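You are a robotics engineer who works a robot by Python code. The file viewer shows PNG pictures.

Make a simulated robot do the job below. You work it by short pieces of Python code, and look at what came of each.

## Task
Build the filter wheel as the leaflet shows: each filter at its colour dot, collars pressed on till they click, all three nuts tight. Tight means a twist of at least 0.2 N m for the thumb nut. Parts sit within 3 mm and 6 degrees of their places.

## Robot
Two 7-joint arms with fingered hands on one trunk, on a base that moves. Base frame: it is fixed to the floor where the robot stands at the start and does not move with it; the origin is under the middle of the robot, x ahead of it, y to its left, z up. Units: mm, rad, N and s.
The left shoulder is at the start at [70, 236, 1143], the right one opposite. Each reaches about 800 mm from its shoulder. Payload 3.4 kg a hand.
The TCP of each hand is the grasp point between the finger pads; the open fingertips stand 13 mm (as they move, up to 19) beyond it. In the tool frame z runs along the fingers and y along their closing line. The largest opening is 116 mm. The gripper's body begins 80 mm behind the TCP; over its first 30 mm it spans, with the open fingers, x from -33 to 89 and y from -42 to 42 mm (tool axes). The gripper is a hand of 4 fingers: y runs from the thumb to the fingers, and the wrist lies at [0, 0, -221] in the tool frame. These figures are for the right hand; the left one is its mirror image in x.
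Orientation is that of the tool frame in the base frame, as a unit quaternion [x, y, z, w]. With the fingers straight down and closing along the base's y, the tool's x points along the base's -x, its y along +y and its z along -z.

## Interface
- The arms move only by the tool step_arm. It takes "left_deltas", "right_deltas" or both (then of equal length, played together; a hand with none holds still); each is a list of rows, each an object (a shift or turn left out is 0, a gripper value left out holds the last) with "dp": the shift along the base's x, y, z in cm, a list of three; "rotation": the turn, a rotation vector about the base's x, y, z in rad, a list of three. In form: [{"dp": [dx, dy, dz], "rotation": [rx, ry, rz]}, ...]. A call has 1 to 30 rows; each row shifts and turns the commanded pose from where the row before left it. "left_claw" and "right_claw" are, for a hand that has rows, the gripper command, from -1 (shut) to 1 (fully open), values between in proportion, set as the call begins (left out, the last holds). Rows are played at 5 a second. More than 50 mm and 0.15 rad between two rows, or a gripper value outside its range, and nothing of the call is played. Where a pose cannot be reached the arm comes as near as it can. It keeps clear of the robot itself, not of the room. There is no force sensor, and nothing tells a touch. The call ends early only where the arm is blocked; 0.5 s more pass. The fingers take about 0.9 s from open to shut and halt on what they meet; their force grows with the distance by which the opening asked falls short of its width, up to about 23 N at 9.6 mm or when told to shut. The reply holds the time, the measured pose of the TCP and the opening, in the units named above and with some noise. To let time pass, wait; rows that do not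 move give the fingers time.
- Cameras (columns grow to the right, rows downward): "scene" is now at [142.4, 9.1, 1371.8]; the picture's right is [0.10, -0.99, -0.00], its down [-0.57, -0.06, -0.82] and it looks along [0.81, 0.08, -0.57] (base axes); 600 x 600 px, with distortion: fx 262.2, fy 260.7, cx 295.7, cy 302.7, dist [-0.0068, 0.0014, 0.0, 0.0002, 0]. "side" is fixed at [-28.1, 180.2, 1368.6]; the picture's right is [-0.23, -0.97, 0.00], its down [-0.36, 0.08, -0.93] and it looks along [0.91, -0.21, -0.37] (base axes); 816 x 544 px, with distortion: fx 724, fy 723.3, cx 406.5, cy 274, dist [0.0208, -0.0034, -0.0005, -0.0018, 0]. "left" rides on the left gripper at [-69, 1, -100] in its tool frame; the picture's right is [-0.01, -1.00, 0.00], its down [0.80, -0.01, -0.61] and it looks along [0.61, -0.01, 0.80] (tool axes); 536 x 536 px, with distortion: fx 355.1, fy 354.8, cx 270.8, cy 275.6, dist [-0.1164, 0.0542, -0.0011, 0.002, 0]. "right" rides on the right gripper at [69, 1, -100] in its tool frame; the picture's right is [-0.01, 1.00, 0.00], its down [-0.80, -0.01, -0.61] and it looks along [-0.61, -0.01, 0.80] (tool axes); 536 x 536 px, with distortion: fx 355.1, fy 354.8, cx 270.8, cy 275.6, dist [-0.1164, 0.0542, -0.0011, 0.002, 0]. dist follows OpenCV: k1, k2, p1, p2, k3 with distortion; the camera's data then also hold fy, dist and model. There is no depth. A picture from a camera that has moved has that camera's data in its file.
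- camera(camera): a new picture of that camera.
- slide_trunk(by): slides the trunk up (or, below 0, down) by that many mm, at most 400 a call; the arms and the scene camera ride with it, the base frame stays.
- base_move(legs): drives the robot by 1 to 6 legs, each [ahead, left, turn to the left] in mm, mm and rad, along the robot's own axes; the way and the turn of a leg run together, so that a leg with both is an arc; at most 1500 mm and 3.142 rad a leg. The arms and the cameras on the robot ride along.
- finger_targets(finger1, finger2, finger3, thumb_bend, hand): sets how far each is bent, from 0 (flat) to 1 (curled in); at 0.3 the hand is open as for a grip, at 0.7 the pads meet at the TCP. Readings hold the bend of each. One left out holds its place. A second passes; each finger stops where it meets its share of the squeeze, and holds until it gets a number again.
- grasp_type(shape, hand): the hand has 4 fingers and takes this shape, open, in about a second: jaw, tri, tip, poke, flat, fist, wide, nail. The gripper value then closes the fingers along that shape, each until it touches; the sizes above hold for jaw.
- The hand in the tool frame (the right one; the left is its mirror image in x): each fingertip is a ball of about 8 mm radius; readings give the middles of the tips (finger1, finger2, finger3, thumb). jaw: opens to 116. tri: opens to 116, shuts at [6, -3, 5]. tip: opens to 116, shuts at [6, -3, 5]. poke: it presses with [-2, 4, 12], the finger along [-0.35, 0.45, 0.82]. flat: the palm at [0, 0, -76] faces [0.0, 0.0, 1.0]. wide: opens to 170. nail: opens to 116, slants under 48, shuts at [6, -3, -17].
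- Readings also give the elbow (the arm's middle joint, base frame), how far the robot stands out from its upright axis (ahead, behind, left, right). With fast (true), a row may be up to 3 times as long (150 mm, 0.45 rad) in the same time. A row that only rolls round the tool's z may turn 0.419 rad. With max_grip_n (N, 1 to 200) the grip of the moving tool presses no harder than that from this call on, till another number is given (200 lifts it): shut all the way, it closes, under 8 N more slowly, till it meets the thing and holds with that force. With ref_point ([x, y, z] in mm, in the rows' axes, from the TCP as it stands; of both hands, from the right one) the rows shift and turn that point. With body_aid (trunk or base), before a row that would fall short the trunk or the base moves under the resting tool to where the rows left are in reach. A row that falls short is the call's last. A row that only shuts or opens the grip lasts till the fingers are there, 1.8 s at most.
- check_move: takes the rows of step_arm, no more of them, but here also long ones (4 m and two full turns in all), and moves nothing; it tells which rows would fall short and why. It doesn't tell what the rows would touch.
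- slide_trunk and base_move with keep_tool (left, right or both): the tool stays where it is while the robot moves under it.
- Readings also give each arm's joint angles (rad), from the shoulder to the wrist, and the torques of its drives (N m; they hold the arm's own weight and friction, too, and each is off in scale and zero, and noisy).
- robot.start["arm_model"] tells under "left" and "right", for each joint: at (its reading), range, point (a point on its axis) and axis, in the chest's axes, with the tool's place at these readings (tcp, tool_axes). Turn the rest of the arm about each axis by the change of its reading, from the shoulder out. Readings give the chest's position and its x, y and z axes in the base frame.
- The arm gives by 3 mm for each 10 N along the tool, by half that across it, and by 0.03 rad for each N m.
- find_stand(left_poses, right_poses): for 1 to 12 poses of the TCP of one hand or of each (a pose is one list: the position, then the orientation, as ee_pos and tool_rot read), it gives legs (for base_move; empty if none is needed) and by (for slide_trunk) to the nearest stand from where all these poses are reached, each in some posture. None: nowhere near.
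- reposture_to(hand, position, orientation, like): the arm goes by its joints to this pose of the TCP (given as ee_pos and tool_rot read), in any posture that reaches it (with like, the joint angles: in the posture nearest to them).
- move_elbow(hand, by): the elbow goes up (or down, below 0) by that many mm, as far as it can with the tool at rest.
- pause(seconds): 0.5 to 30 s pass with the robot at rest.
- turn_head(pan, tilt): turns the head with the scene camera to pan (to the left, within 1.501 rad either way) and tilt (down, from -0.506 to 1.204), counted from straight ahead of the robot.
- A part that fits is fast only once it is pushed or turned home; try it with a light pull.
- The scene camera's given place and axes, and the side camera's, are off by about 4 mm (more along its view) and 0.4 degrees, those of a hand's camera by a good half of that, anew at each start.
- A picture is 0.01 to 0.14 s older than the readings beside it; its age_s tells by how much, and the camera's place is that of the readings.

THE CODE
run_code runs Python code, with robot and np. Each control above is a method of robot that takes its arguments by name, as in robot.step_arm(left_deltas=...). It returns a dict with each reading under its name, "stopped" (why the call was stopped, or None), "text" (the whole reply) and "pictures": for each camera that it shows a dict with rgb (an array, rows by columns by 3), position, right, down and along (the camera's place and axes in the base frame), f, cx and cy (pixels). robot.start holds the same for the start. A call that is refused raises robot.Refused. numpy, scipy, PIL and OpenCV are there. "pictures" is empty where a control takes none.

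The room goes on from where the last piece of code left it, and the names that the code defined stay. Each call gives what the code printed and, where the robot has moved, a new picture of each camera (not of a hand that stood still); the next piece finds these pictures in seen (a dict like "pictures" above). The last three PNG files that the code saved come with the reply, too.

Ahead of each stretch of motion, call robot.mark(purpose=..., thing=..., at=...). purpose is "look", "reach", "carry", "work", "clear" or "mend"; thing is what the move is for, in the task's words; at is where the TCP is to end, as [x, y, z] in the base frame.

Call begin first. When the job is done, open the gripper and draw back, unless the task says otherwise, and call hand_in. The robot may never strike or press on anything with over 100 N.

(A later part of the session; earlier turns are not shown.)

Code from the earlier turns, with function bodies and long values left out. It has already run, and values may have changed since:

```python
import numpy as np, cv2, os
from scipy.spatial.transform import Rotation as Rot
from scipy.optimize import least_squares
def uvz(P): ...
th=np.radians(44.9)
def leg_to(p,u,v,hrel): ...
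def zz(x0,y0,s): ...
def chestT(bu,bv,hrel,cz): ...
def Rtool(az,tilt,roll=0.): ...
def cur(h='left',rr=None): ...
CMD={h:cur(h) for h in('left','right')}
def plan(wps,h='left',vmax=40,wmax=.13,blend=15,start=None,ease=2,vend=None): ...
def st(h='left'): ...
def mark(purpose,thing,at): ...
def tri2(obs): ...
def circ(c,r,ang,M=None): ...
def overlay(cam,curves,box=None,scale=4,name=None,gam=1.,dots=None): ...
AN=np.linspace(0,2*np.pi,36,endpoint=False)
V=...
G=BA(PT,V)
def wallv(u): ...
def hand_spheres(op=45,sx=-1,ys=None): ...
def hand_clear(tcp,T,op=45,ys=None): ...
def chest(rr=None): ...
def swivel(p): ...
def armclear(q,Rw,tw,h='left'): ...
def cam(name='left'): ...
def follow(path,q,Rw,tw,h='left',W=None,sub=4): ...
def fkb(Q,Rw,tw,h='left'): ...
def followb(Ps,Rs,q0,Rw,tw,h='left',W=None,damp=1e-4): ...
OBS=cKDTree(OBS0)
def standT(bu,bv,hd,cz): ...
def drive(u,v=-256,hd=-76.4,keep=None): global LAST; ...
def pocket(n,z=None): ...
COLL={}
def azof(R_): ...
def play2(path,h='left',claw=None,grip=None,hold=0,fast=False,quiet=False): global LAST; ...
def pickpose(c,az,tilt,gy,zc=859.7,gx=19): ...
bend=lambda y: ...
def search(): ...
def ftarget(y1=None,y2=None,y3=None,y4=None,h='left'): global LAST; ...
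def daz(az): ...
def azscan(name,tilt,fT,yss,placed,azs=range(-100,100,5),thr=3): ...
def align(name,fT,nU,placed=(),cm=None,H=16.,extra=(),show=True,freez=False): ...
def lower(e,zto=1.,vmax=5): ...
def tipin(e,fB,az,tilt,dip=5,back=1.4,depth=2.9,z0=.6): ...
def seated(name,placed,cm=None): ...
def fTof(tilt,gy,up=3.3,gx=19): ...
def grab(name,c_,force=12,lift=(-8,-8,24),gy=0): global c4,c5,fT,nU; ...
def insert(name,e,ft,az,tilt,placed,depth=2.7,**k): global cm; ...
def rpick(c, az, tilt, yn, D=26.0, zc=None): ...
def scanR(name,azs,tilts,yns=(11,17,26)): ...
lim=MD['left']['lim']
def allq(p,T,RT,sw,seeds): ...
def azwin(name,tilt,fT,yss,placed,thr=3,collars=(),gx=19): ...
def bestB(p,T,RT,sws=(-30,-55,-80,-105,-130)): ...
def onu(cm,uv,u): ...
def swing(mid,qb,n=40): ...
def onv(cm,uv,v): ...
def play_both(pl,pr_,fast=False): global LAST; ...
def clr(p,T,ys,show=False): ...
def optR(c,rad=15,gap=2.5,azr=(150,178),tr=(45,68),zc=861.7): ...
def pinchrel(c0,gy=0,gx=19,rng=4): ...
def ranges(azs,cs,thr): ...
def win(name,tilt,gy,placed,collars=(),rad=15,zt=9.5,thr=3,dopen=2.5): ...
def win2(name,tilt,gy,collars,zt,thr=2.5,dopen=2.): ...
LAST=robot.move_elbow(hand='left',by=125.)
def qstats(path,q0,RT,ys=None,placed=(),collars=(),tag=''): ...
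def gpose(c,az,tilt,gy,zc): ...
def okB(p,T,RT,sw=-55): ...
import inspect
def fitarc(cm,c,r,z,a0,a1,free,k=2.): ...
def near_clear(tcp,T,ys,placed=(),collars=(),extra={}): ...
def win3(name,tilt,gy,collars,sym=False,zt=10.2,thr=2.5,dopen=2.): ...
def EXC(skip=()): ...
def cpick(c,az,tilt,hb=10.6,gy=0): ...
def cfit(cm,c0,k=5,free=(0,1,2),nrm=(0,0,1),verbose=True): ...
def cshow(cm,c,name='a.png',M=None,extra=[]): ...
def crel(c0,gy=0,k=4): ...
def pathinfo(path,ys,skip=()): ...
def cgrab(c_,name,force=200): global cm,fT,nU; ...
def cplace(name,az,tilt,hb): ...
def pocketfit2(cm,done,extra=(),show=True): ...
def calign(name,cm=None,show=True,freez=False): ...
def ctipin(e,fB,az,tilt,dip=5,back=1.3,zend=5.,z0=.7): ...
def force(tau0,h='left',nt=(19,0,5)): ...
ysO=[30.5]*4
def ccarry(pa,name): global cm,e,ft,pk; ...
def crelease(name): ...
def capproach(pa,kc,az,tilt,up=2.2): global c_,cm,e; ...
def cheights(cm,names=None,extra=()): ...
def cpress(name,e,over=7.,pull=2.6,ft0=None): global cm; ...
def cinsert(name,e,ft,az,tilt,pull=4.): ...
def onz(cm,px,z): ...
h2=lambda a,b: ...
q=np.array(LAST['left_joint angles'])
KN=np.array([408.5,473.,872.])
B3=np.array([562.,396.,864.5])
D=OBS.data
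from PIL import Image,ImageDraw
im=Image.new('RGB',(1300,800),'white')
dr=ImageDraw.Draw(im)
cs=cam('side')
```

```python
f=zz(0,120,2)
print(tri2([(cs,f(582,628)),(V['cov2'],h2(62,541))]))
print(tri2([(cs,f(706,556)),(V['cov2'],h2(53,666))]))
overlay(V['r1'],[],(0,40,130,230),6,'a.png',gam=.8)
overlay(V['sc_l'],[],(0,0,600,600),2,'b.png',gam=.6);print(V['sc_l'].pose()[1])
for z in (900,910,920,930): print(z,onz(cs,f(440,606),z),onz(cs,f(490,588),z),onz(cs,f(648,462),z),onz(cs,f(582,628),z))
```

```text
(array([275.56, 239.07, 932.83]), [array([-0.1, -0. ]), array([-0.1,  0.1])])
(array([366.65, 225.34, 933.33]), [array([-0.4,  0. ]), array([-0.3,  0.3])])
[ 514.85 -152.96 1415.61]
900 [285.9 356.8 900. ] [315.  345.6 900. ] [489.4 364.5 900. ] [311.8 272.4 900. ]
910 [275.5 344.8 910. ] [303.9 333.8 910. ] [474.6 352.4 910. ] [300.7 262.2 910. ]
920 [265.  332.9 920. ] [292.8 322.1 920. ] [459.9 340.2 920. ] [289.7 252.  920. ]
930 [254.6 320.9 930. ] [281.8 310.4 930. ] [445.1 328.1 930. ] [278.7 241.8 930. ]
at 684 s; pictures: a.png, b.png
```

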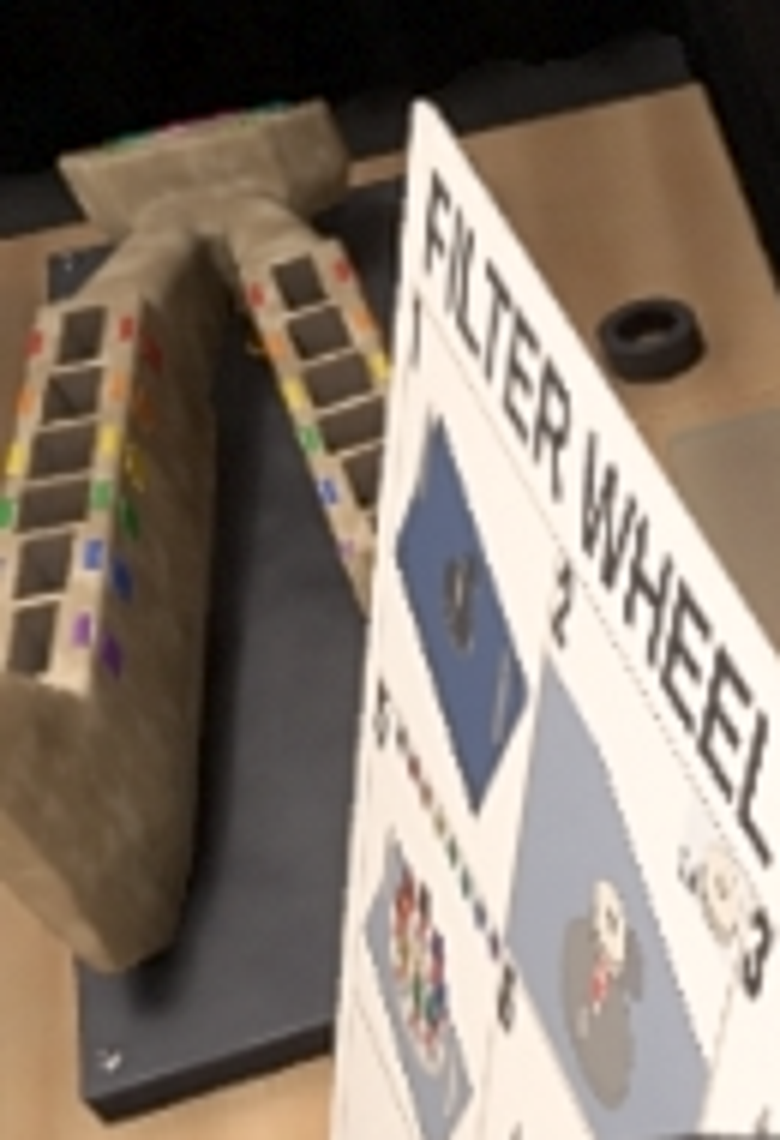

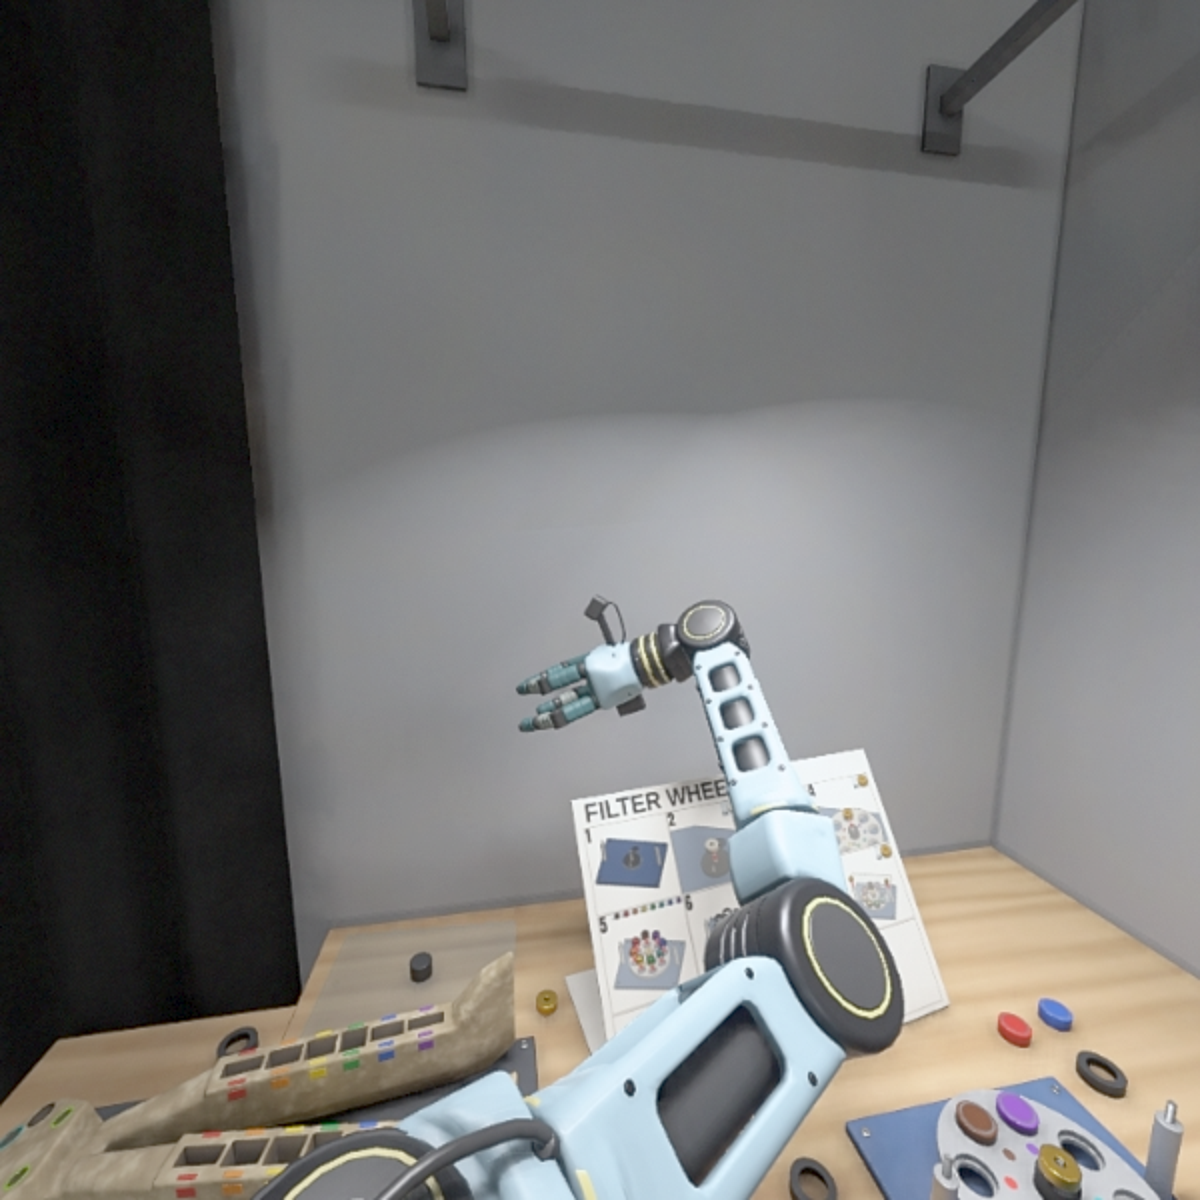

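```python
from scipy.spatial import cKDTree
D0=OBS.data.copy()
print('jaw pts z',D0[(D0[:,0]<540)&(D0[:,1]>150)&(D0[:,1]<360)][:,2].max())
jw=D0[(D0[:,0]>440)&(D0[:,0]<540)&(D0[:,1]>300)&(D0[:,1]<360)];print(np.unique(jw[:,0].round()),np.unique(jw[:,1].round()))
for u in np.unique(jw[:,0].round()): print(u,jw[jw[:,0].round()==u][:,2].max(),end='; ')
overlay(V['cov2'],[jw],(100,300,300,470),5,'a.png',gam=.7)
overlay(cs,[jw],(290,270,400,410),8,'b.png',gam=.7)
overlay(V['sc_l'],[jw],(200,460,320,560),8,'c.png',gam=.7)
```

```text
jaw pts z 992.0
[447. 453. 455. 461. 470. 478. 486. 495. 503. 511. 520. 528.] [315. 323. 339. 347.]
447.0 940.0; 453.0 937.0; 455.0 940.0; 461.0 943.1111111111111; 470.0 949.2222222222222; 478.0 955.3333333333334; 486.0 961.4444444444445; 495.0 967.5555555555555; 503.0 973.6666666666666; 511.0 979.7777777777778; 520.0 985.8888888888889; 528.0 992.0;
at 684 s; pictures: a.png, b.png, c.png
```

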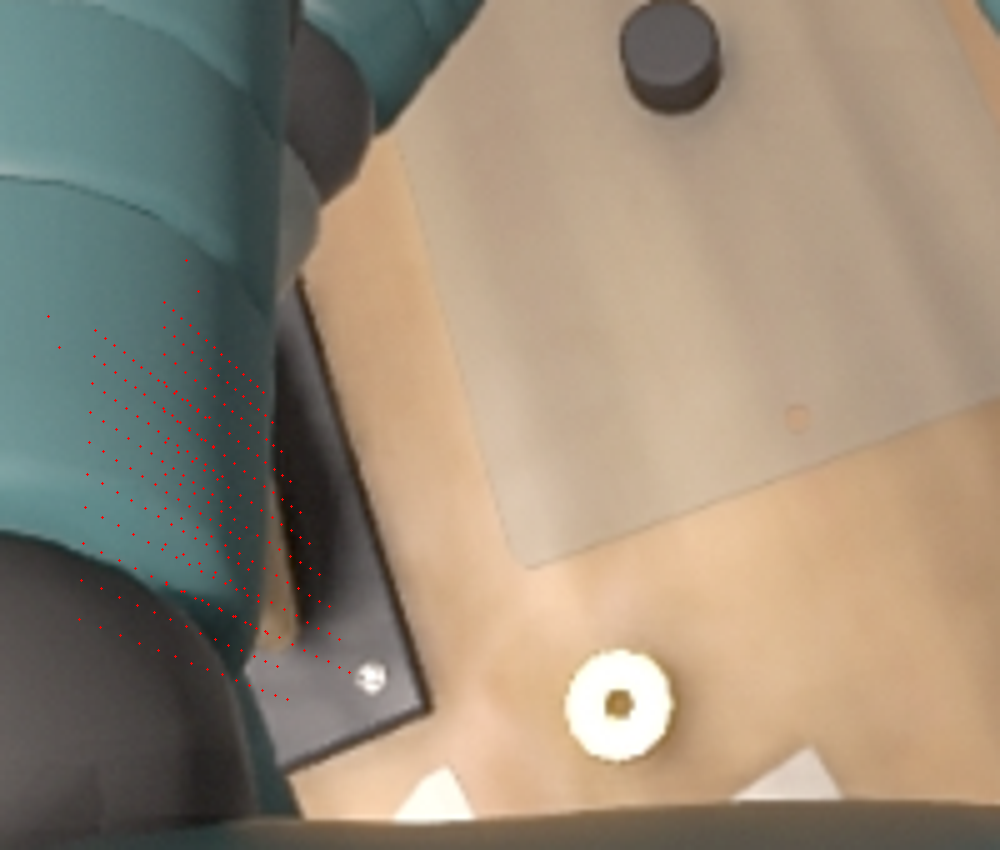

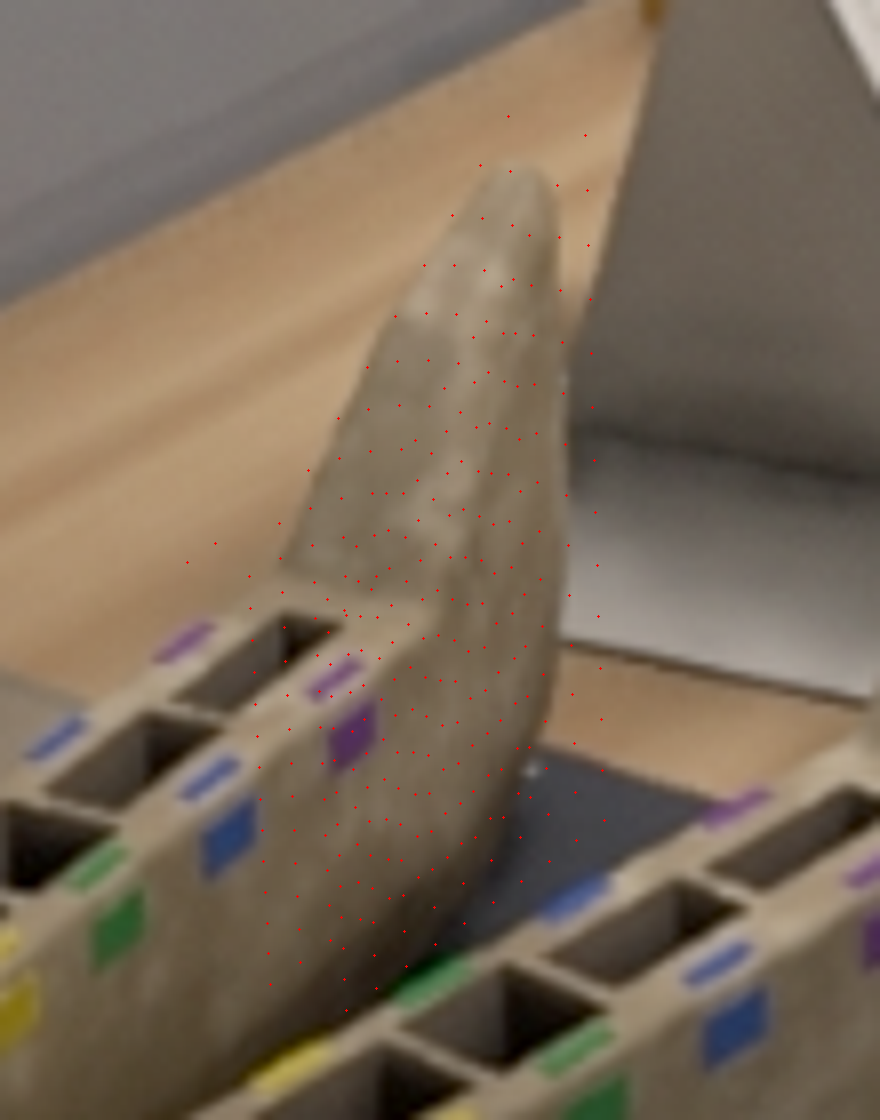

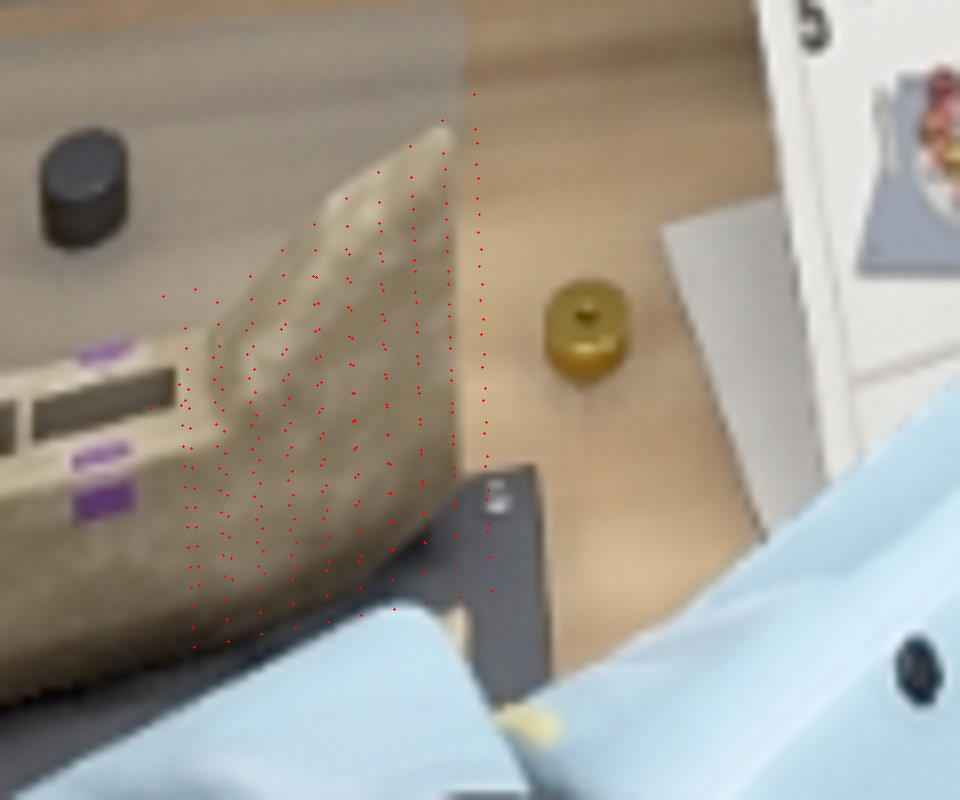

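```python
keep=~((np.linalg.norm(D0[:,:2]-KN[:2],axis=1)<25)|((D0[:,0]>524)&(D0[:,0]<540)&(D0[:,1]>150))|((D0[:,2]<857)&(D0[:,1]>390)))
D1=D0[keep].copy();m=(D1[:,0]<445)&(D1[:,1]>275)&(D1[:,1]<360);D1[m,1]-=6+np.clip((250-D1[m,0])*.15,0,15)
OBS=cKDTree(D1)
print('      ',' '.join(f'{t:7d}' for t in range(10,71,10)))
for az in range(-40,121,10):
    row=[]
    for tl in range(10,71,10):
        best=[]
        for gy,yc in ((0,23),(0,8),(-8,8),(8,8)):
            p,T=pickpose(B3,az,tl,gy,zc=860.5);best.append(clr(p,T,[yc,23+gy,23-gy,yc])[0])
        row.append(f'{best[0]:3.0f}/{max(best[1:]):3.0f}')
    print(f'{az:5d} ',' '.join(row))
```

```text
10      20      30      40      50      60      70
  -40   -7/ -2   2/  7  11/ 20   9/ 26  11/ 28  17/ 31  22/ 34
  -30    1/  7   8/ 12  12/ 14  11/ 18   8/ 20  10/ 22  14/ 24
  -20    9/  9   7/ 10   6/  9   7/ 10   9/ 12   7/ 13   6/ 14
  -10    9/ 10  10/ 12   6/  7   3/  5   2/  4   1/  5   3/  6
    0    9/ 10  14/ 17   9/ 11   5/  6   2/  2  -2/ -0  -3/ -1
   10    8/ 10   9/ 16   4/ 12   1/  6  -2/  3  -5/ -0 -15/ -8
   20    7/ 10   7/ 12  -4/  3 -10/ -3 -16/ -8 -20/-13 -30/-27
   30    5/  9   7/ 10 -11/ -5 -19/-14 -19/-19 -27/-24 -27/-27
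   40    3/  8   2/  8 -10/ -9 -21/-21 -24/-24 -29/-25 -22/-19
   50    1/  7  -5/ -0 -15/-12 -28/-25 -28/-24 -20/-20 -26/-23
   60   -2/  4  -3/  3 -14/ -9 -27/-23 -20/-20 -18/-18 -33/-30
   70   -5/  2   5/ 10 -11/ -8 -18/-14 -19/-16 -29/-24 -41/-40
   80   -9/ -1   6/  6  -9/ -2 -13/ -6 -13/ -6 -35/-27 -37/-29
   90  -12/ -4   1/  2  -1/ -0  -2/ -2  -1/ -1  -7/ -7 -10/ -5
  100  -16/ -8  -6/ -0  -4/  0  -5/ -0 -11/ -5 -13/ -7 -15/ -8
  110  -19/-11 -14/ -8 -15/ -7 -18/-10 -21/-14 -22/-15 -22/-17
  120  -23/-15 -21/-16 -26/-19 -28/-23 -31/-30 -30/-27 -29/-26
at 684 s; pictures: none, as the robot has not moved
```

```python
I3=np.eye(3);Z3=np.zeros(3)
Sh=fkb(np.zeros((1,7)),I3,Z3)[2][0,1];print(Sh)
def ikb(Pc,Rc,sw,it=22):
    """targets in chest frame; family B"""
    N=len(Pc);W=Pc-221*Rc[:,:,2];d=W-Sh;L=np.linalg.norm(d,axis=1);d=d/L[:,None];b1=np.cross(d,[0,0,1]);b1/=np.linalg.norm(b1,axis=1)[:,None];b2=np.cross(b1,d)
    s=np.radians(sw)[:,None];eo=np.cos(s)*b2-np.sin(s)*b1;n=np.cross(d,eo)
    ang=np.arctan2(d[:,1],d[:,0]);xa=-Rc[:,:,0];azc=np.arctan2(xa[:,1],xa[:,0])
    q=np.tile([1.95,.4,1.95,1.3,.6,1.1,0.],(N,1));q[:,1]=np.clip(ang-1.0,-.3,1.5);q[:,6]=((azc-ang)%(2*np.pi))-1.9
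    for i in range(it):
        t,R_,P,A_=fkb(q,I3,Z3);D=Rc@R_.transpose(0,2,1);er=Rot.from_matrix(D).as_rotvec()
        e=np.concatenate([(Pc-t)/300,er,-((P[:,3]-Sh)*n).sum(1)[:,None]/300],1)
        J=np.concatenate([np.cross(A_,t[:,None]-P)/300,A_,((np.cross(A_,P[:,3,None]-P)*n[:,None]).sum(2)*(np.arange(7)<3)/300)[...,None]],2).transpose(0,2,1)
        dq=(J.transpose(0,2,1)@np.linalg.solve(J@J.transpose(0,2,1)+2e-4*np.eye(7),e[...,None]))[...,0]
        q=q+dq*np.minimum(1,.5/np.abs(dq).max(1))[:,None];q[:,3]=np.maximum(q[:,3],.05)
    fl=q[:,5]<0;q[fl,4]+=np.pi;q[fl,6]+=np.pi;q[fl,5]*=-1;q=(q+np.pi)%(2*np.pi)-np.pi
    ok=(np.linalg.norm(e,axis=1)<.004)&(((P[:,3]-Sh)*eo).sum(1)>0)
    jm=np.minimum(q-lim[:,0],lim[:,1]-q);jm[:,3]=np.minimum(q[:,3]-.3,jm[:,3]);jm[:,5]=np.minimum(jm[:,5],q[:,5]);jm[:,4]=np.minimum(jm[:,4],2.2-np.abs(q[:,4]))
    return q,np.where(ok,jm.min(1),-1),L
def scoreB(stands,poses,sws=(-70,-55,-40)):
    Pc=[];Rc=[];S=[]
    for s in stands:
        Rw,tw=standT(*s)
        for p,T in poses:
            for sw in sws: Pc.append(Rw.T@(p-tw));Rc.append(Rw.T@T);S.append(sw)
    q,jm,L=ikb(np.array(Pc),np.array(Rc),np.array(S,float));sh=(len(stands),len(poses),len(sws))
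    return jm.reshape(sh),q.reshape(sh+(7,))
s0=(830,-542,-76.7,1143);jm,q=scoreB([s0],[cur()]);print(jm,q.round(2))
def knobpose(c,az,tilt,dz=-7): return pickpose(c,az,tilt,0,zc=c[2]+dz)
AXK=np.array([940.6,117.4,953.])
PS={}
for az in (100,120,140): PS['L%d'%az]=cpick(COLL['L'],az,25)
PS['red']=pickpose(pocket('red'),52,25,0,zc=897)
for az in (60,90,120): PS['k%d'%az]=knobpose(KN,az,25);PS['K%d'%az]=knobpose(AXK,az+4,25)
PS['b3']=pickpose(B3,8,20,0,zc=860.5)
for az in (60,180,300): PS['pL%d'%az]=(np.array([835.6,119.4,948])+Rtool(az,0)@[18.8,0,0],Rtool(az,0))
import itertools,time
stands=[]
for hd in (-80,-90,-100,-110,-120,-130):
    ext=263*abs(np.sin(np.radians(hd+90)))+205*np.cos(np.radians(hd+90))
    for bu in (200,270,340,410,480):
        for m in (15,60,110):
            stands.append((bu,round(-ext-m),hd,1150))
t0=time.time();jm,q=scoreB(stands,list(PS.values()));print(time.time()-t0);b=jm.max(2);nm=list(PS)
def grp(b): return np.stack([b[:,0:3].max(1),b[:,3],np.max([np.minimum(b[:,4+2*i],b[:,5+2*i]) for i in range(3)],0),b[:,10],b[:,11:14].min(1)],1)
gb=grp(b);print(nm)
for i in np.argsort(-gb.min(1))[:12]: print(stands[i],b[i].round(2))
```

```text
[ 66.8 236.1   0.3]
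[[[0.39 0.46 0.42]]] [[[[ 1.8  -0.01  1.85  1.73  1.22  0.85 -1.2 ]
   [ 1.99  0.06  2.    1.73  0.94  0.69 -1.07]
   [ 2.18  0.16  2.14  1.73  0.57  0.55 -0.83]]]]
1.4188752174377441
['L100', 'L120', 'L140', 'red', 'k60', 'K60', 'k90', 'K90', 'k120', 'K120', 'b3', 'pL60', 'pL180', 'pL300']
(410, -358, -100, 1150) [0.51 0.54 0.49 0.35 0.23 0.33 0.56 0.3  0.52 0.4  0.3  0.42 0.47 0.52]
(340, -308, -100, 1150) [0.29 0.51 0.74 0.25 0.01 0.24 0.55 0.3  0.79 0.45 0.34 0.35 0.36 0.4 ]
(270, -298, -110, 1150) [-1.5   0.06  0.26  0.47  0.1   0.5   0.53  0.57  0.83 -1.    0.22  0.48  0.58  0.5 ]
(270, -263, -100, 1150) [ 0.19  0.53  0.63  0.21 -0.02  0.3   0.54  0.22  0.77 -1.    0.28  0.27  0.34  0.27]
(340, -263, -100, 1150) [ 0.12  0.39  0.6   0.19 -0.09  0.19  0.38  0.19  0.66  0.35  0.46  0.23  0.3   0.31]
(340, -358, -100, 1150) [-1.31 -0.06  0.18  0.37  0.25  0.36  0.62  0.44  0.57  0.31  0.17  0.42  0.48  0.5 ]
(340, -315, -90, 1150) [ 0.28  0.66  0.72  0.14  0.04  0.15  0.6   0.25  0.75 -1.    0.27  0.22  0.23  0.26]
(410, -315, -90, 1150) [ 0.25  0.49  0.71  0.14 -0.06  0.12  0.48  0.13  0.73  0.17  0.43  0.16  0.23  0.25]
(270, -308, -100, 1150) [ 0.35  0.51  0.77  0.34  0.12  0.42  0.72 -0.09  0.77 -1.    0.17  0.35  0.47  0.37]
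(410, -358, -80, 1150) [0.4  0.71 0.79 0.1  0.14 0.09 0.69 0.1  0.7  0.24 0.23 0.15 0.18 0.21]
(480, -358, -80, 1150) [0.41 0.61 0.75 0.09 0.09 0.03 0.63 0.06 0.72 0.1  0.37 0.11 0.16 0.19]
(340, -265, -90, 1150) [ 0.11  0.48  0.58  0.08 -0.09  0.09  0.4   0.12  0.68 -0.09  0.39  0.12  0.17  0.19]
at 684 s; pictures: none, as the robot has not moved
```

```python
stands=[]
for hd in (-98,-102,-106,-110):
    ext=263*abs(np.sin(np.radians(hd+90)))+205*np.cos(np.radians(hd+90))
    for bu in (330,360,390,420,450):
        for m in (60,80,100,120):
            for cz in (1143,): stands.append((bu,round(-ext-m),hd,cz))
jm,q=scoreB(stands,list(PS.values()));b=jm.max(2);gb=grp(b)
for i in np.argsort(-gb.min(1))[:8]: print(stands[i],b[i].round(2))
i=np.argsort(-gb.min(1))[0]
for k,n in enumerate(nm):
    j=jm[i,k].argmax();print(n,(-70,-55,-40)[j],q[i,k,j].round(2),armclear(q[i,k,j],*standT(*stands[i]))[0],'L',round(np.linalg.norm(PS[n][0]-221*PS[n][1][:,2]-(standT(*stands[i])[0]@Sh+standT(*stands[i])[1]))))
```

```text
(420, -335, -102, 1143) [-0.53 -0.59  0.48  0.37  0.1   0.3   0.4   0.31  0.69  0.33  0.4   0.37  0.44  0.47]
(420, -355, -102, 1143) [-0.43 -0.47  0.39  0.4   0.21  0.35 -1.1   0.34  0.37  0.39  0.32  0.43  0.5   0.53]
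(420, -360, -98, 1143) [0.52 0.46 0.5  0.34 0.21 0.31 0.58 0.29 0.55 0.35 0.31 0.38 0.45 0.48]
(450, -360, -98, 1143) [ 0.3   0.39  0.32  0.37  0.17  0.28 -1.44  0.3   0.49  0.3   0.35  0.37  0.43  0.46]
(330, -315, -102, 1143) [-0.04  0.42  0.59  0.29  0.06  0.29  0.61  0.37  0.84  0.45  0.29  0.4   0.4   0.41]
(360, -330, -106, 1143) [-0.68 -0.79  0.28  0.38  0.03  0.37  0.56  0.38  0.71  0.52  0.31  0.47  0.5   0.55]
(450, -340, -98, 1143) [-0.5   0.49  0.5   0.32  0.09  0.23  0.54  0.25  0.69  0.28  0.43  0.31  0.37  0.4 ]
(390, -355, -102, 1143) [-0.54  0.45  0.49  0.38  0.23  0.35  0.59  0.33  0.54  0.46  0.27  0.45  0.49  0.54]
L100 -70 [-1.68  1.21 -1.1   0.89  1.67  1.03 -2.53] 87 L 546
L120 -70 [-1.74  1.29 -1.04  0.95  1.54  0.92 -2.12] 88 L 540
L140 -70 [ 1.42  1.83  2.09  0.9   1.32  0.88 -1.6 ] 91 L 545
red -40 [ 2.24 -0.02  2.2   1.99  1.42  0.47 -2.31] 119 L 362
k60 -70 [ 1.32  1.7   2.18  0.8   1.73  1.2  -2.9 ] 92 L 554
K60 -40 [ 2.28 -0.1   2.22  1.8   0.8   0.56 -1.43] 186 L 405
k90 -70 [ 2.56  1.49  0.94  1.01  1.65  0.99 -2.42] 88 L 533
K90 -40 [ 2.22 -0.07  2.25  1.63  0.41  0.76 -0.57] 196 L 438
k120 -70 [ 2.09  1.44  1.41  0.99  1.37  0.87 -1.7 ] 73 L 535
K120 -55 [ 1.99 -0.07  2.06  1.4   0.59  1.13 -0.16] 179 L 479
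b3 -70 [1.88 1.25 1.63 1.18 1.65 1.45 2.6 ] 35 L 511
pL60 -40 [ 2.35 -0.03  2.05  1.98  0.89  0.97 -1.85] 174 L 365
pL180 -40 [2.3  0.04 2.06 1.83 0.86 1.01 0.31] 174 L 397
pL300 -40 [2.32 0.07 2.01 1.89 0.87 0.99 2.31] 174 L 386
at 684 s; pictures: none, as the robot has not moved
```

```python
def rideto(s,pose,RT0=None):
    R0,t0=RT0 or chest();R1,t1=standT(*s);return R1@R0.T@(pose[0]-t0)+t1,R1@R0.T@pose[1]
def chain(s,azL=140,azk=100,verbose=False):
    RT=standT(*s);q=np.array(LAST['left_joint angles']);p0,T0=CMD['left']
    pa=plan([p0+[0,0,50],p0+[-5,-25,105]]);Q,E=follow(pa,q,*chest());q=Q[-1];st_=rideto(s,pa[-1]);res=[]
    def run(tag,wps,st_,q,ys):
        pa=plan(wps,start=st_,vmax=45);Q,E=follow(pa,q,*RT);jm=np.minimum(Q-lim[:,0],lim[:,1]-Q)
        ac=min(armclear(q_,*RT)[0] for q_ in Q);hc=min(hand_clear(a,b,ys=ys)['obs'] for a,b in pa[1:-1])
        res.append((tag,round(jm.min(),2),round(E.max(),1),ac,round(hc)))
        if verbose: print(tag,res[-1][1:],'dq',np.abs(np.diff(Q,axis=0)).max().round(2),Q[-1].round(2),armclear(Q[-1],*RT)[1][3].round())
        return pa[-1],Q[-1]
    p,T=cpick(COLL['L'],azL,25)
    st_,q=run('L',[(np.array([560,200,1040.]),Rtool((azL+100)/2,25)),(np.array([300,350,1000.]),T),(p+[4,0,60],T),(p,T)],st_,q,ysO)
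    p2,T2=pickpose(pocket('red'),52,25,0,zc=897)
    st_,q=run('red',[(p+[4,0,60],T),(np.array([300,350,1000.]),T),(np.array([560,180,1040.]),Rtool((azL+52)/2,25)),(p2+[-30,0,75],T2),(p2+[0,0,50],T2),(p2,T2)],st_,q,[6,24,24,6])
    p,T=knobpose(KN,azk,25)
    st_,q=run('knob',[(p2+[0,0,60],T2),(np.array([600,190,1045.]),Rtool((azk+52)/2,25)),(np.array([430,370,1020.]),T),(p+[0,0,60],T),(p,T)],st_,q,[26]*4)
    p2,T2=knobpose(AXK,azk+4,25)
    st_,q=run('axle',[(p+[0,0,60],T),(np.array([410,400,1040.]),T),(np.array([450,180,1040.]),T),(np.array([800,120,1020.]),T2),(p2+[0,0,40],T2),(p2,T2)],st_,q,[6,18,18,6])
    p,T=pickpose(B3,8,20,0,zc=860.5)
    st_,q=run('b3',[(p2+[0,0,60],T2),(np.array([600,160,1045.]),Rtool(50,22)),(np.array([470,330,1050.]),T),(p+[-60,10,110],T),(p+[-10,0,30],T),(p,T)],st_,q,[23]*4)
    return res
for s in ((420,-360,-98,1143),(390,-355,-102,1143),(340,-308,-100,1143),(370,-330,-100,1143)):
    print(s);chain(s,verbose=True)
```

```text
(420, -360, -98, 1143)
L (np.float64(0.03), np.float64(5.1), 60, 20) dq 0.5 [ 2.56  1.92  0.24  0.8   2.    1.18 -1.48] [ 480.  127. 1075.]
red (np.float64(0.05), np.float64(58.9), 60, 16) dq 0.56 [ 2.08 -0.12  2.1   1.9   1.51  0.65 -2.29] [ 765. -177. 1265.]
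knob (np.float64(0.09), np.float64(1.3), 95, 16) dq 0.23 [ 2.88  1.39  0.91  0.9   1.22  0.81 -2.06] [ 550.  136. 1173.]
axle (np.float64(0.03), np.float64(8.5), 95, 45) dq 0.3 [ 1.34 -0.2   1.23  1.45  1.54  1.51 -0.83] [ 784. -200. 1091.]
b3 (np.float64(0.0), np.float64(275.1), 26, 1) dq 1.75 [ 2.77  1.79 -0.71  0.22  2.86  1.61 -2.97] [ 525.  137. 1113.]
(390, -355, -102, 1143)
L (np.float64(0.03), np.float64(7.5), 58, 20) dq 0.54 [ 2.54  1.96  0.23  0.84  2.03  1.21 -1.46] [ 476.  124. 1068.]
red (np.float64(0.07), np.float64(3.8), 58, 16) dq 0.5 [ 2.05 -0.04  2.06  1.84  1.47  0.66 -2.22] [ 754. -177. 1258.]
knob (np.float64(0.03), np.float64(1.8), 94, 16) dq 0.23 [ 2.94  1.43  0.76  0.9   1.3   0.84 -2.04] [ 548.  133. 1166.]
axle (np.float64(0.03), np.float64(5.0), 94, 45) dq 0.22 [ 1.55 -0.13  1.49  1.36  1.29  1.34 -0.75] [ 775. -202. 1141.]
b3 (np.float64(0.0), np.float64(162.2), 21, 1) dq 2.99 [ 0.19  1.08  1.99  0.88  2.86  1.85 -3.  ] [ 569.  108. 1037.]
(340, -308, -100, 1143)
L (np.float64(0.03), np.float64(0.6), 93, 20) dq 0.22 [ 2.93  1.27  0.8   1.38  1.17  0.65 -1.67] [ 489.  177. 1206.]
red (np.float64(0.03), np.float64(5.3), 93, 16) dq 0.52 [ 1.23 -0.3   1.3   1.71  1.98  1.34 -1.82] [ 693. -186. 1062.]
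knob (np.float64(0.06), np.float64(0.3), 82, 16) dq 0.17 [ 1.59  1.11  1.76  1.34  1.77  1.   -2.19] [ 589.  149. 1140.]
axle (np.float64(0.02), np.float64(33.3), 82, 45) dq 0.26 [ 1.29 -0.06  1.02  1.09  1.69  1.67 -0.53] [ 715. -126. 1083.]
b3 (np.float64(0.0), np.float64(157.2), 55, 1) dq 0.89 [ 2.77  1.72 -0.42  0.07  2.72  1.56 -2.98] [ 462.  187. 1125.]
(370, -330, -100, 1143)
L (np.float64(0.03), np.float64(1.7), 93, 20) dq 0.26 [ 2.94  1.51  0.53  1.17  1.42  0.86 -1.66] [ 504.  164. 1152.]
red (np.float64(0.03), np.float64(2.7), 93, 16) dq 0.21 [ 2.04 -0.14  2.12  1.8   1.38  0.64 -2.05] [ 724. -167. 1255.]
knob (np.float64(0.08), np.float64(0.4), 101, 16) dq 0.19 [ 2.79  1.21  1.17  1.17  1.1   0.66 -2.09] [ 539.  149. 1215.]
axle (np.float64(0.03), np.float64(23.2), 101, 45) dq 0.41 [ 1.33 -0.12  1.16  1.26  1.58  1.58 -0.66] [ 744. -164. 1089.]
b3 (np.float64(0.0), np.float64(151.6), 60, 1) dq 0.86 [ 2.44  1.72  0.66  0.08  1.97  1.54 -3.  ] [ 472.  164. 1113.]
at 684 s; pictures: none, as the robot has not moved
```

```python
def simrun(tag,wps,st_,q,ys,RT,vmax=45,wmax=.14,verbose=True,path=None):
    pa=path or plan(wps,start=st_,vmax=vmax,wmax=wmax);Q,E=follow(pa,np.array(q,float),*RT);jm=np.minimum(Q-lim[:,0],lim[:,1]-Q)
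    ac=min(armclear(q_,*RT)[0] for q_ in Q);hc=[round(hand_clear(a,b,ys=ys)['obs']) for a,b in pa]
    if verbose: print(tag,'n',len(pa),'jm %.2f(q%d)'%(jm.min(),jm.min(0).argmin()+1),'err',round(E.max(),1),'arm',ac,'hand',min(hc[1:-1] or hc),'dq',np.abs(np.diff(Q,axis=0)).max().round(2),Q[-1].round(2),armclear(Q[-1],*RT)[1][3].round(),'sw',round(swivel(armclear(Q[-1],*RT)[1])))
    return pa,Q[-1]
def chain2(s1,s2,azL=130,azk=105):
    q=np.array(LAST['left_joint angles']);p0,T0=CMD['left']
    pa,q=simrun('lift',[p0+[0,0,50],(p0+[-60,-10,135],T0)],CMD['left'],q,ysO,chest());st_=rideto(s1,pa[-1]);RT=standT(*s1);print('  rides to',st_[0].round(),round(azof(st_[1])))
    p,T=cpick(COLL['L'],azL,25)
    pa,q=simrun('L',[(np.array([280,385,1000.]),T),(p+[4,0,60],T),(p,T)],st_,q,ysO,RT)
    pa,q=simrun('Lup',[(p+[2,0,70],T),(p+[50,-60,150],T)],pa[-1],q,ysO,RT);st_=rideto(s2,pa[-1],RT);RT=standT(*s2);print('  rides to',st_[0].round(),round(azof(st_[1])))
    p2,T2=pickpose(pocket('red'),52,25,0,zc=897)
    pa,q=simrun('red',[(p2+[-40,0,85],T2),(p2+[0,0,50],T2),(p2,T2)],st_,q,[6,24,24,6],RT)
    p,T=knobpose(KN,azk,25)
    pa,q=simrun('knob',[(p2+[0,0,60],T2),(np.array([600,190,1045.]),Rtool((azk+52)/2,25)),(np.array([430,370,1020.]),T),(p+[0,0,60],T),(p,T)],pa[-1],q,[26]*4,RT)
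    p2,T2=knobpose(AXK,azk+4,25)
    pa,q=simrun('axle',[(p+[0,0,60],T),(np.array([410,400,1040.]),T),(np.array([450,180,1040.]),T),(np.array([800,120,1020.]),T2),(p2+[0,0,40],T2),(p2,T2)],pa[-1],q,[6,18,18,6],RT)
    p,T=pickpose(B3,8,20,0,zc=860.5)
    pa,q=simrun('b3',[(p2+[0,0,60],Rtool(azk+10,20)),(np.array([800,100,1030.]),Rtool(180,10)),(np.array([650,130,1045.]),Rtool(260,10)),(np.array([500,230,1050.]),Rtool(330,15)),(np.array([470,370,1030.]),T),(p+[-50,10,100],T),(p+[-10,0,30],T),(p,T)],pa[-1],q,[23]*4,RT)
for s1,s2 in (((400,-370,-72,1143),(400,-370,-103,1143)),((370,-350,-76.7,1143),(370,-350,-103,1143)),((340,-340,-76.7,1143),(370,-340,-100,1143))):
    print(s1,s2);chain2(s1,s2)
```

```text
(400, -370, -72, 1143) (400, -370, -103, 1143)
lift n 7 jm 0.39(q2) err 0.1 arm 123 hand 18 dq 0.06 [ 2.33 -0.01  1.78  1.83  0.66  0.84 -1.15] [1034. -224. 1328.] sw -47
  rides to [ 435.  319. 1047.] 130
L n 11 jm 0.39(q2) err 0.2 arm 91 hand 28 dq 0.13 [ 2.41  0.95  1.79  1.31  0.65  0.49 -1.47] [ 410.  133. 1241.] sw -31
Lup n 8 jm 0.43(q1) err 0.1 arm 91 hand 27 dq 0.11 [ 2.53  0.43  1.58  1.69  0.64  0.68 -1.49] [ 478.   51. 1338.] sw -35
  rides to [ 661.  326. 1022.] 99
red n 12 jm 0.26(q3) err 0.2 arm 122 hand 5 dq 0.1 [ 2.47  0.3   2.3   1.85  0.66  0.26 -1.82] [ 713.  -95. 1331.] sw -18
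knob n 22 jm 0.03(q1) err 10.7 arm 62 hand 16 dq 0.6 [ 2.83  1.73  0.22  0.66  1.84  1.08 -1.82] [ 541.  116. 1105.] sw -98
axle n 25 jm 0.07(q4) err 2.0 arm 62 hand 45 dq 0.46 [ 1.6  -0.07  1.55  1.36  1.22  1.31 -0.69] [ 791. -208. 1152.] sw -90
b3 n 41 jm 0.03(q6) err 1.3 arm 48 hand 3 dq 0.32 [2.59 1.38 1.19 0.87 1.36 1.33 2.79] [ 587.  110. 1172.] sw -53
(370, -350, -76.7, 1143) (370, -350, -103, 1143)
lift n 7 jm 0.39(q2) err 0.1 arm 123 hand 18 dq 0.06 [ 2.33 -0.01  1.78  1.83  0.66  0.84 -1.15] [1034. -224. 1328.] sw -47
  rides to [ 462.  334. 1047.] 125
L n 11 jm 0.39(q2) err 0.2 arm 91 hand 29 dq 0.14 [ 2.54  0.93  1.68  1.44  0.67  0.42 -1.51] [ 409.  145. 1257.] sw -30
Lup n 8 jm 0.39(q1) err 0.1 arm 91 hand 27 dq 0.11 [ 2.57  0.4   1.52  1.79  0.64  0.65 -1.5 ] [ 477.   56. 1347.] sw -34
  rides to [ 591.  334. 1022.] 104
red n 13 jm 0.22(q3) err 0.2 arm 122 hand -6 dq 0.11 [ 2.38  0.23  2.34  1.78  0.69  0.32 -1.73] [ 700. -100. 1319.] sw -22
knob n 22 jm 0.03(q1) err 1.3 arm 93 hand 16 dq 0.22 [ 2.94  1.37  0.86  0.94  1.13  0.77 -1.88] [ 541.  133. 1179.] sw -51
axle n 25 jm 0.03(q4) err 2.2 arm 93 hand 45 dq 0.24 [ 1.67 -0.05  1.65  1.22  1.08  1.3  -0.55] [ 761. -184. 1168.] sw -83
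b3 n 41 jm 0.07(q6) err 0.4 arm 47 hand 3 dq 0.19 [2.23 1.25 1.5  1.06 1.44 1.31 2.75] [ 596.  116. 1181.] sw -56
(340, -340, -76.7, 1143) (370, -340, -100, 1143)
lift n 7 jm 0.39(q2) err 0.1 arm 123 hand 18 dq 0.06 [ 2.33 -0.01  1.78  1.83  0.66  0.84 -1.15] [1034. -224. 1328.] sw -47
  rides to [ 432.  344. 1047.] 125
L n 11 jm 0.39(q2) err 0.2 arm 91 hand 28 dq 0.13 [ 2.47  0.85  1.75  1.54  0.69  0.39 -1.47] [ 401.  148. 1265.] sw -30
Lup n 8 jm 0.44(q1) err 0.1 arm 91 hand 27 dq 0.11 [ 2.52  0.32  1.57  1.85  0.65  0.65 -1.45] [ 468.   50. 1348.] sw -36
  rides to [ 579.  334. 1022.] 107
red n 13 jm 0.17(q3) err 0.2 arm 122 hand -3 dq 0.11 [ 2.34  0.14  2.39  1.77  0.72  0.34 -1.69] [ 694. -100. 1315.] sw -25
knob n 22 jm 0.03(q1) err 0.6 arm 98 hand 16 dq 0.2 [ 2.94  1.22  1.11  1.09  0.88  0.62 -1.85] [ 527.  142. 1214.] sw -36
axle n 25 jm 0.03(q4) err 11.7 arm 98 hand 45 dq 0.57 [ 1.4  -0.09  1.26  1.18  1.47  1.55 -0.57] [ 748. -165. 1107.] sw -109
b3 n 41 jm 0.03(q6) err 0.3 arm 44 hand 3 dq 0.19 [2.   1.12 1.66 1.18 1.53 1.34 2.7 ] [ 609.  120. 1180.] sw -61
at 684 s; pictures: none, as the robot has not moved
```

```python
def curstand():
    x,y,h=LAST['robot x, y, heading'];u,v,_=uvz([x,y,0]);return (u,v,np.degrees(h-th),LAST['chest position'][2])
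def simdrive(s,pose,q,ys,extra=None,n=14):
    x,y,h=LAST['robot x, y, heading'];L=leg_to([x,y,h],s[0],s[1],np.radians(s[2]));RT0=chest();out=[]
    for f in np.linspace(0,1,n):
        t=L[2]*f
        A=np.array([[np.sin(t),-(1-np.cos(t))],[1-np.cos(t),np.sin(t)]])/t if abs(t)>1e-6 else np.eye(2)
        d=A@np.array(L[:2])*f;P=np.array([x+d[0]*np.cos(h)-d[1]*np.sin(h),y+d[0]*np.sin(h)+d[1]*np.cos(h),0]);u,v,_=uvz(P);si=(u,v,np.degrees(h+t-th),LAST['chest position'][2])
        p,T=rideto(si,pose,RT0);c=hand_clear(p,T,ys=ys)['obs']
        if extra is not None: c=min(c,(OBS.query(extra[:,:3]@T.T+p)[0]-extra[:,3]).min())
        out.append((round(c),armclear(q,*standT(*si))[0]))
    print('leg',np.round(L,2),'end',p.round(),round(azof(T)),'clear (hand, arm)',out)
print(curstand())
S1=(400,-375,-72,1143);S2=(400,-375,-108,1143)
p0,T0=CMD['left']
pa,q=simrun('lift',[p0+[0,0,55],(p0+[-50,-25,135],T0)],CMD['left'],LAST['left_joint angles'],ysO,chest());pathinfo(pa,ysO)
simdrive(S1,pa[-1],q,ysO)
```

```text
(np.float64(829.6756998698867), np.float64(-541.6107763379657), np.float64(-76.69915762976069), 1143.1)
lift n 7 jm 0.33(q2) err 0.1 arm 123 hand 18 dq 0.07 [ 2.33 -0.07  1.79  1.88  0.67  0.84 -1.13] [1039. -239. 1328.] sw -48
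near [1.7, 4.6, 18.8, 45.8, 73.3, 98.4, 109.5]
obs [12, 18, 32, 47, 70, 95, 106]
 n 7 jm 0.33(q2) err 0.1 arm 123 q [ 2.33 -0.07  1.79  1.88  0.67  0.84 -1.13] elbow [1039. -239. 1328.]
leg [-368.9   276.42    0.08] end [ 447.  300. 1047.] 130 clear (hand, arm) [(107, 242), (86, 242), (77, 242), (83, 242), (102, 242), (118, 242), (102, 242), (86, 242), (70, 230), (54, 214), (49, 199), (50, 188), (48, 184), (57, 186)]
at 684 s; pictures: none, as the robot has not moved
```

```python
play2(pa)
mark('reach','last collar',COLL['L']+[0,0,20])
drive(*S1[:3]);print(curstand());st()
cm=cam('left');V['L_a']=cm;cs=cam('scene');V['sc_S1']=cs
overlay(cm,[circ(COLL['L'],19,AN),circ(KN,14,AN)],(0,0,536,536),2,'a.png',gam=.7)
```

```text
t=686.1 tcp [ 931.6  128.5 1048.8] err [0.3 1.2 2.4] [ 3. -1. -6.] open 43.0 q [ 2.33 -0.07  1.79  1.88  0.67  0.84 -1.13] elb [1041. -241. 1332.] cz 1143.1
stopped None | clock 689.2 | base uv [ 407.74 -379.36] hd -71.0 | chest z 1142.7 out [353.0, 263.0, 668.0, 557.0]
left tcp [ 442.13  295.21 1048.2 ] x [ 0.59 -0.69 -0.42] z [-0.27  0.32 -0.91] open 43.0 q [2.332, -0.07, 1.791, 1.885, 0.672, 0.838, -1.133] elbow [ 588.  -61. 1330.]
(np.float64(407.74410067743565), np.float64(-379.35882533921534), np.float64(-71.02687545796555), 1142.7)
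t=689.2 tcp [ 442.1  295.2 1048.2] err [0. 0. 0.] [0. 0. 0.] open 43.0 q [ 2.33 -0.07  1.79  1.88  0.67  0.84 -1.13] elb [ 588.  -61. 1330.] cz 1142.7
at 689 s; pictures: scene, right, left, side, a.png
```

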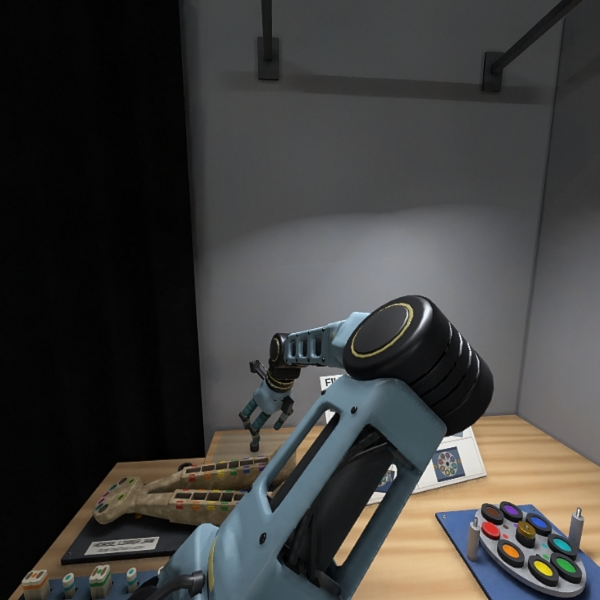

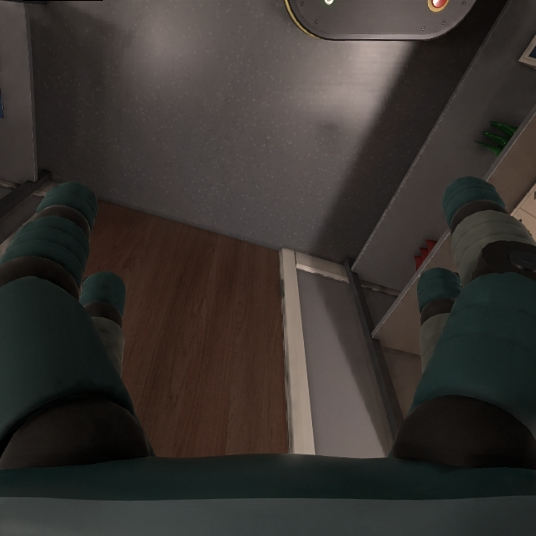

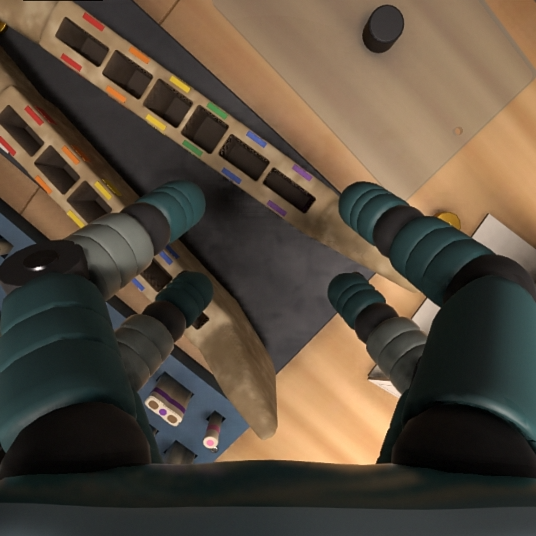

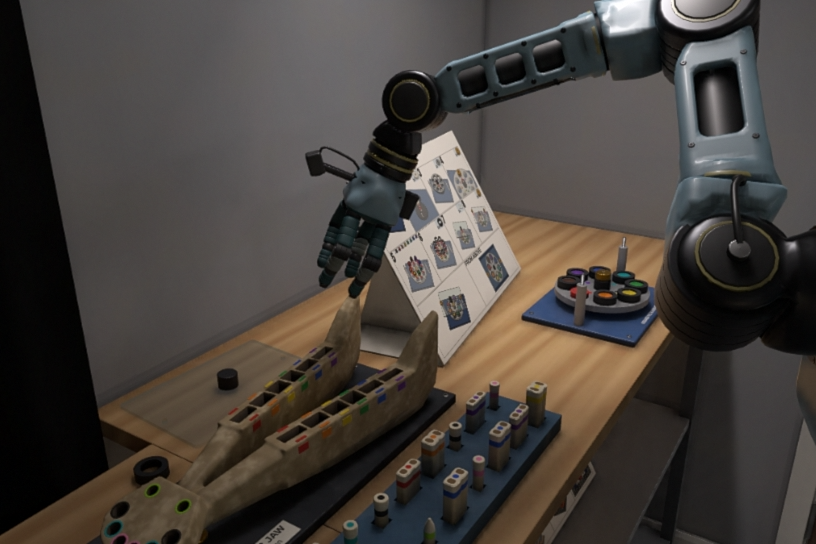

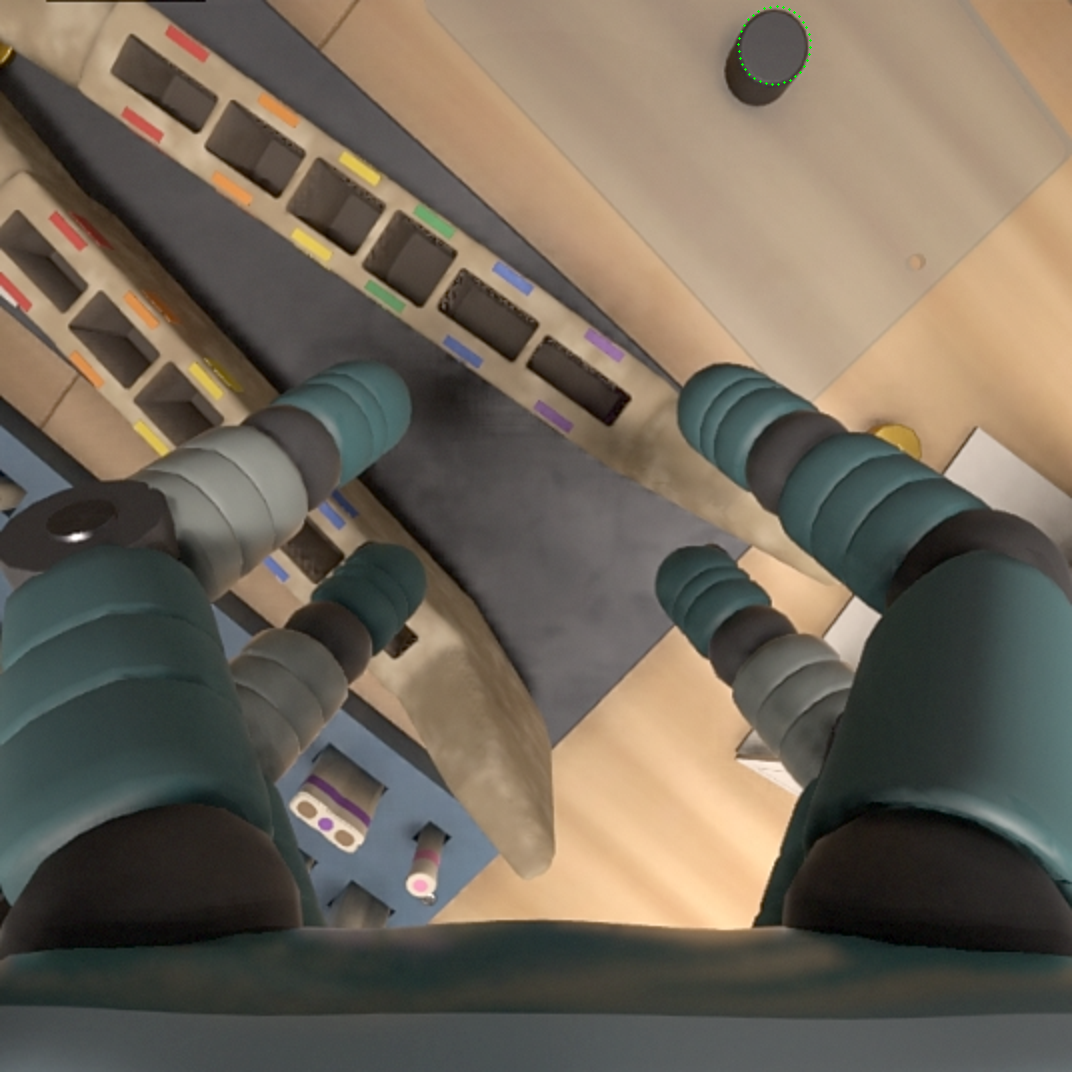

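```python
csd=cam('side')
def vline(c,px): d=c.ray(px);return c.pose()[1][:2],d[:2]/np.linalg.norm(d[:2])
for a,b in (((78,240),(192,250)),((104,450),(204,440))):
    (o1,d1),(o2,d2)=vline(csd,a),vline(cs,b);t=np.linalg.solve(np.c_[d1,-d2],o2-o1);print(o1+d1*t[0])
print(wallv(np.array([200.,400.,800.])))
overlay(V['cov2'],[],(60,0,300,260),4,'a.png',gam=.35)
kc='L';az=135;tilt=25
p,T=cpick(COLL[kc],az,tilt);p0,T0=CMD['left']
pa=plan([(np.array([290,385,1005.]),T),(p+[6,0,70],T),(p+[0,0,28],T)],vmax=42)
pathinfo(pa,ysO);H=hand_spheres(45,-1,ysO);print('max v',[round((H[:,:3]@b.T+a+H[:,3:])[:,1].max()) for a,b in pa])
```

```text
[249.15 508.45]
[245.17 527.17]
[595.44 592.94 587.94]
near [266.5, 254.3, 226.7, 197.3, 171.0, 148.0, 119.6, 89.3, 62.9, 33.3, 20.3]
obs [61, 64, 73, 67, 58, 51, 44, 42, 37, 32, 32]
 n 11 jm 0.33(q2) err 0.2 arm 118 q [ 2.33  0.91  1.78  1.24  0.66  0.61 -1.34] elbow [ 423.  122. 1238.]
max v [344, 352, 369, 388, 408, 427, 444, 458, 470, 473, 473]
at 689 s; pictures: a.png
```

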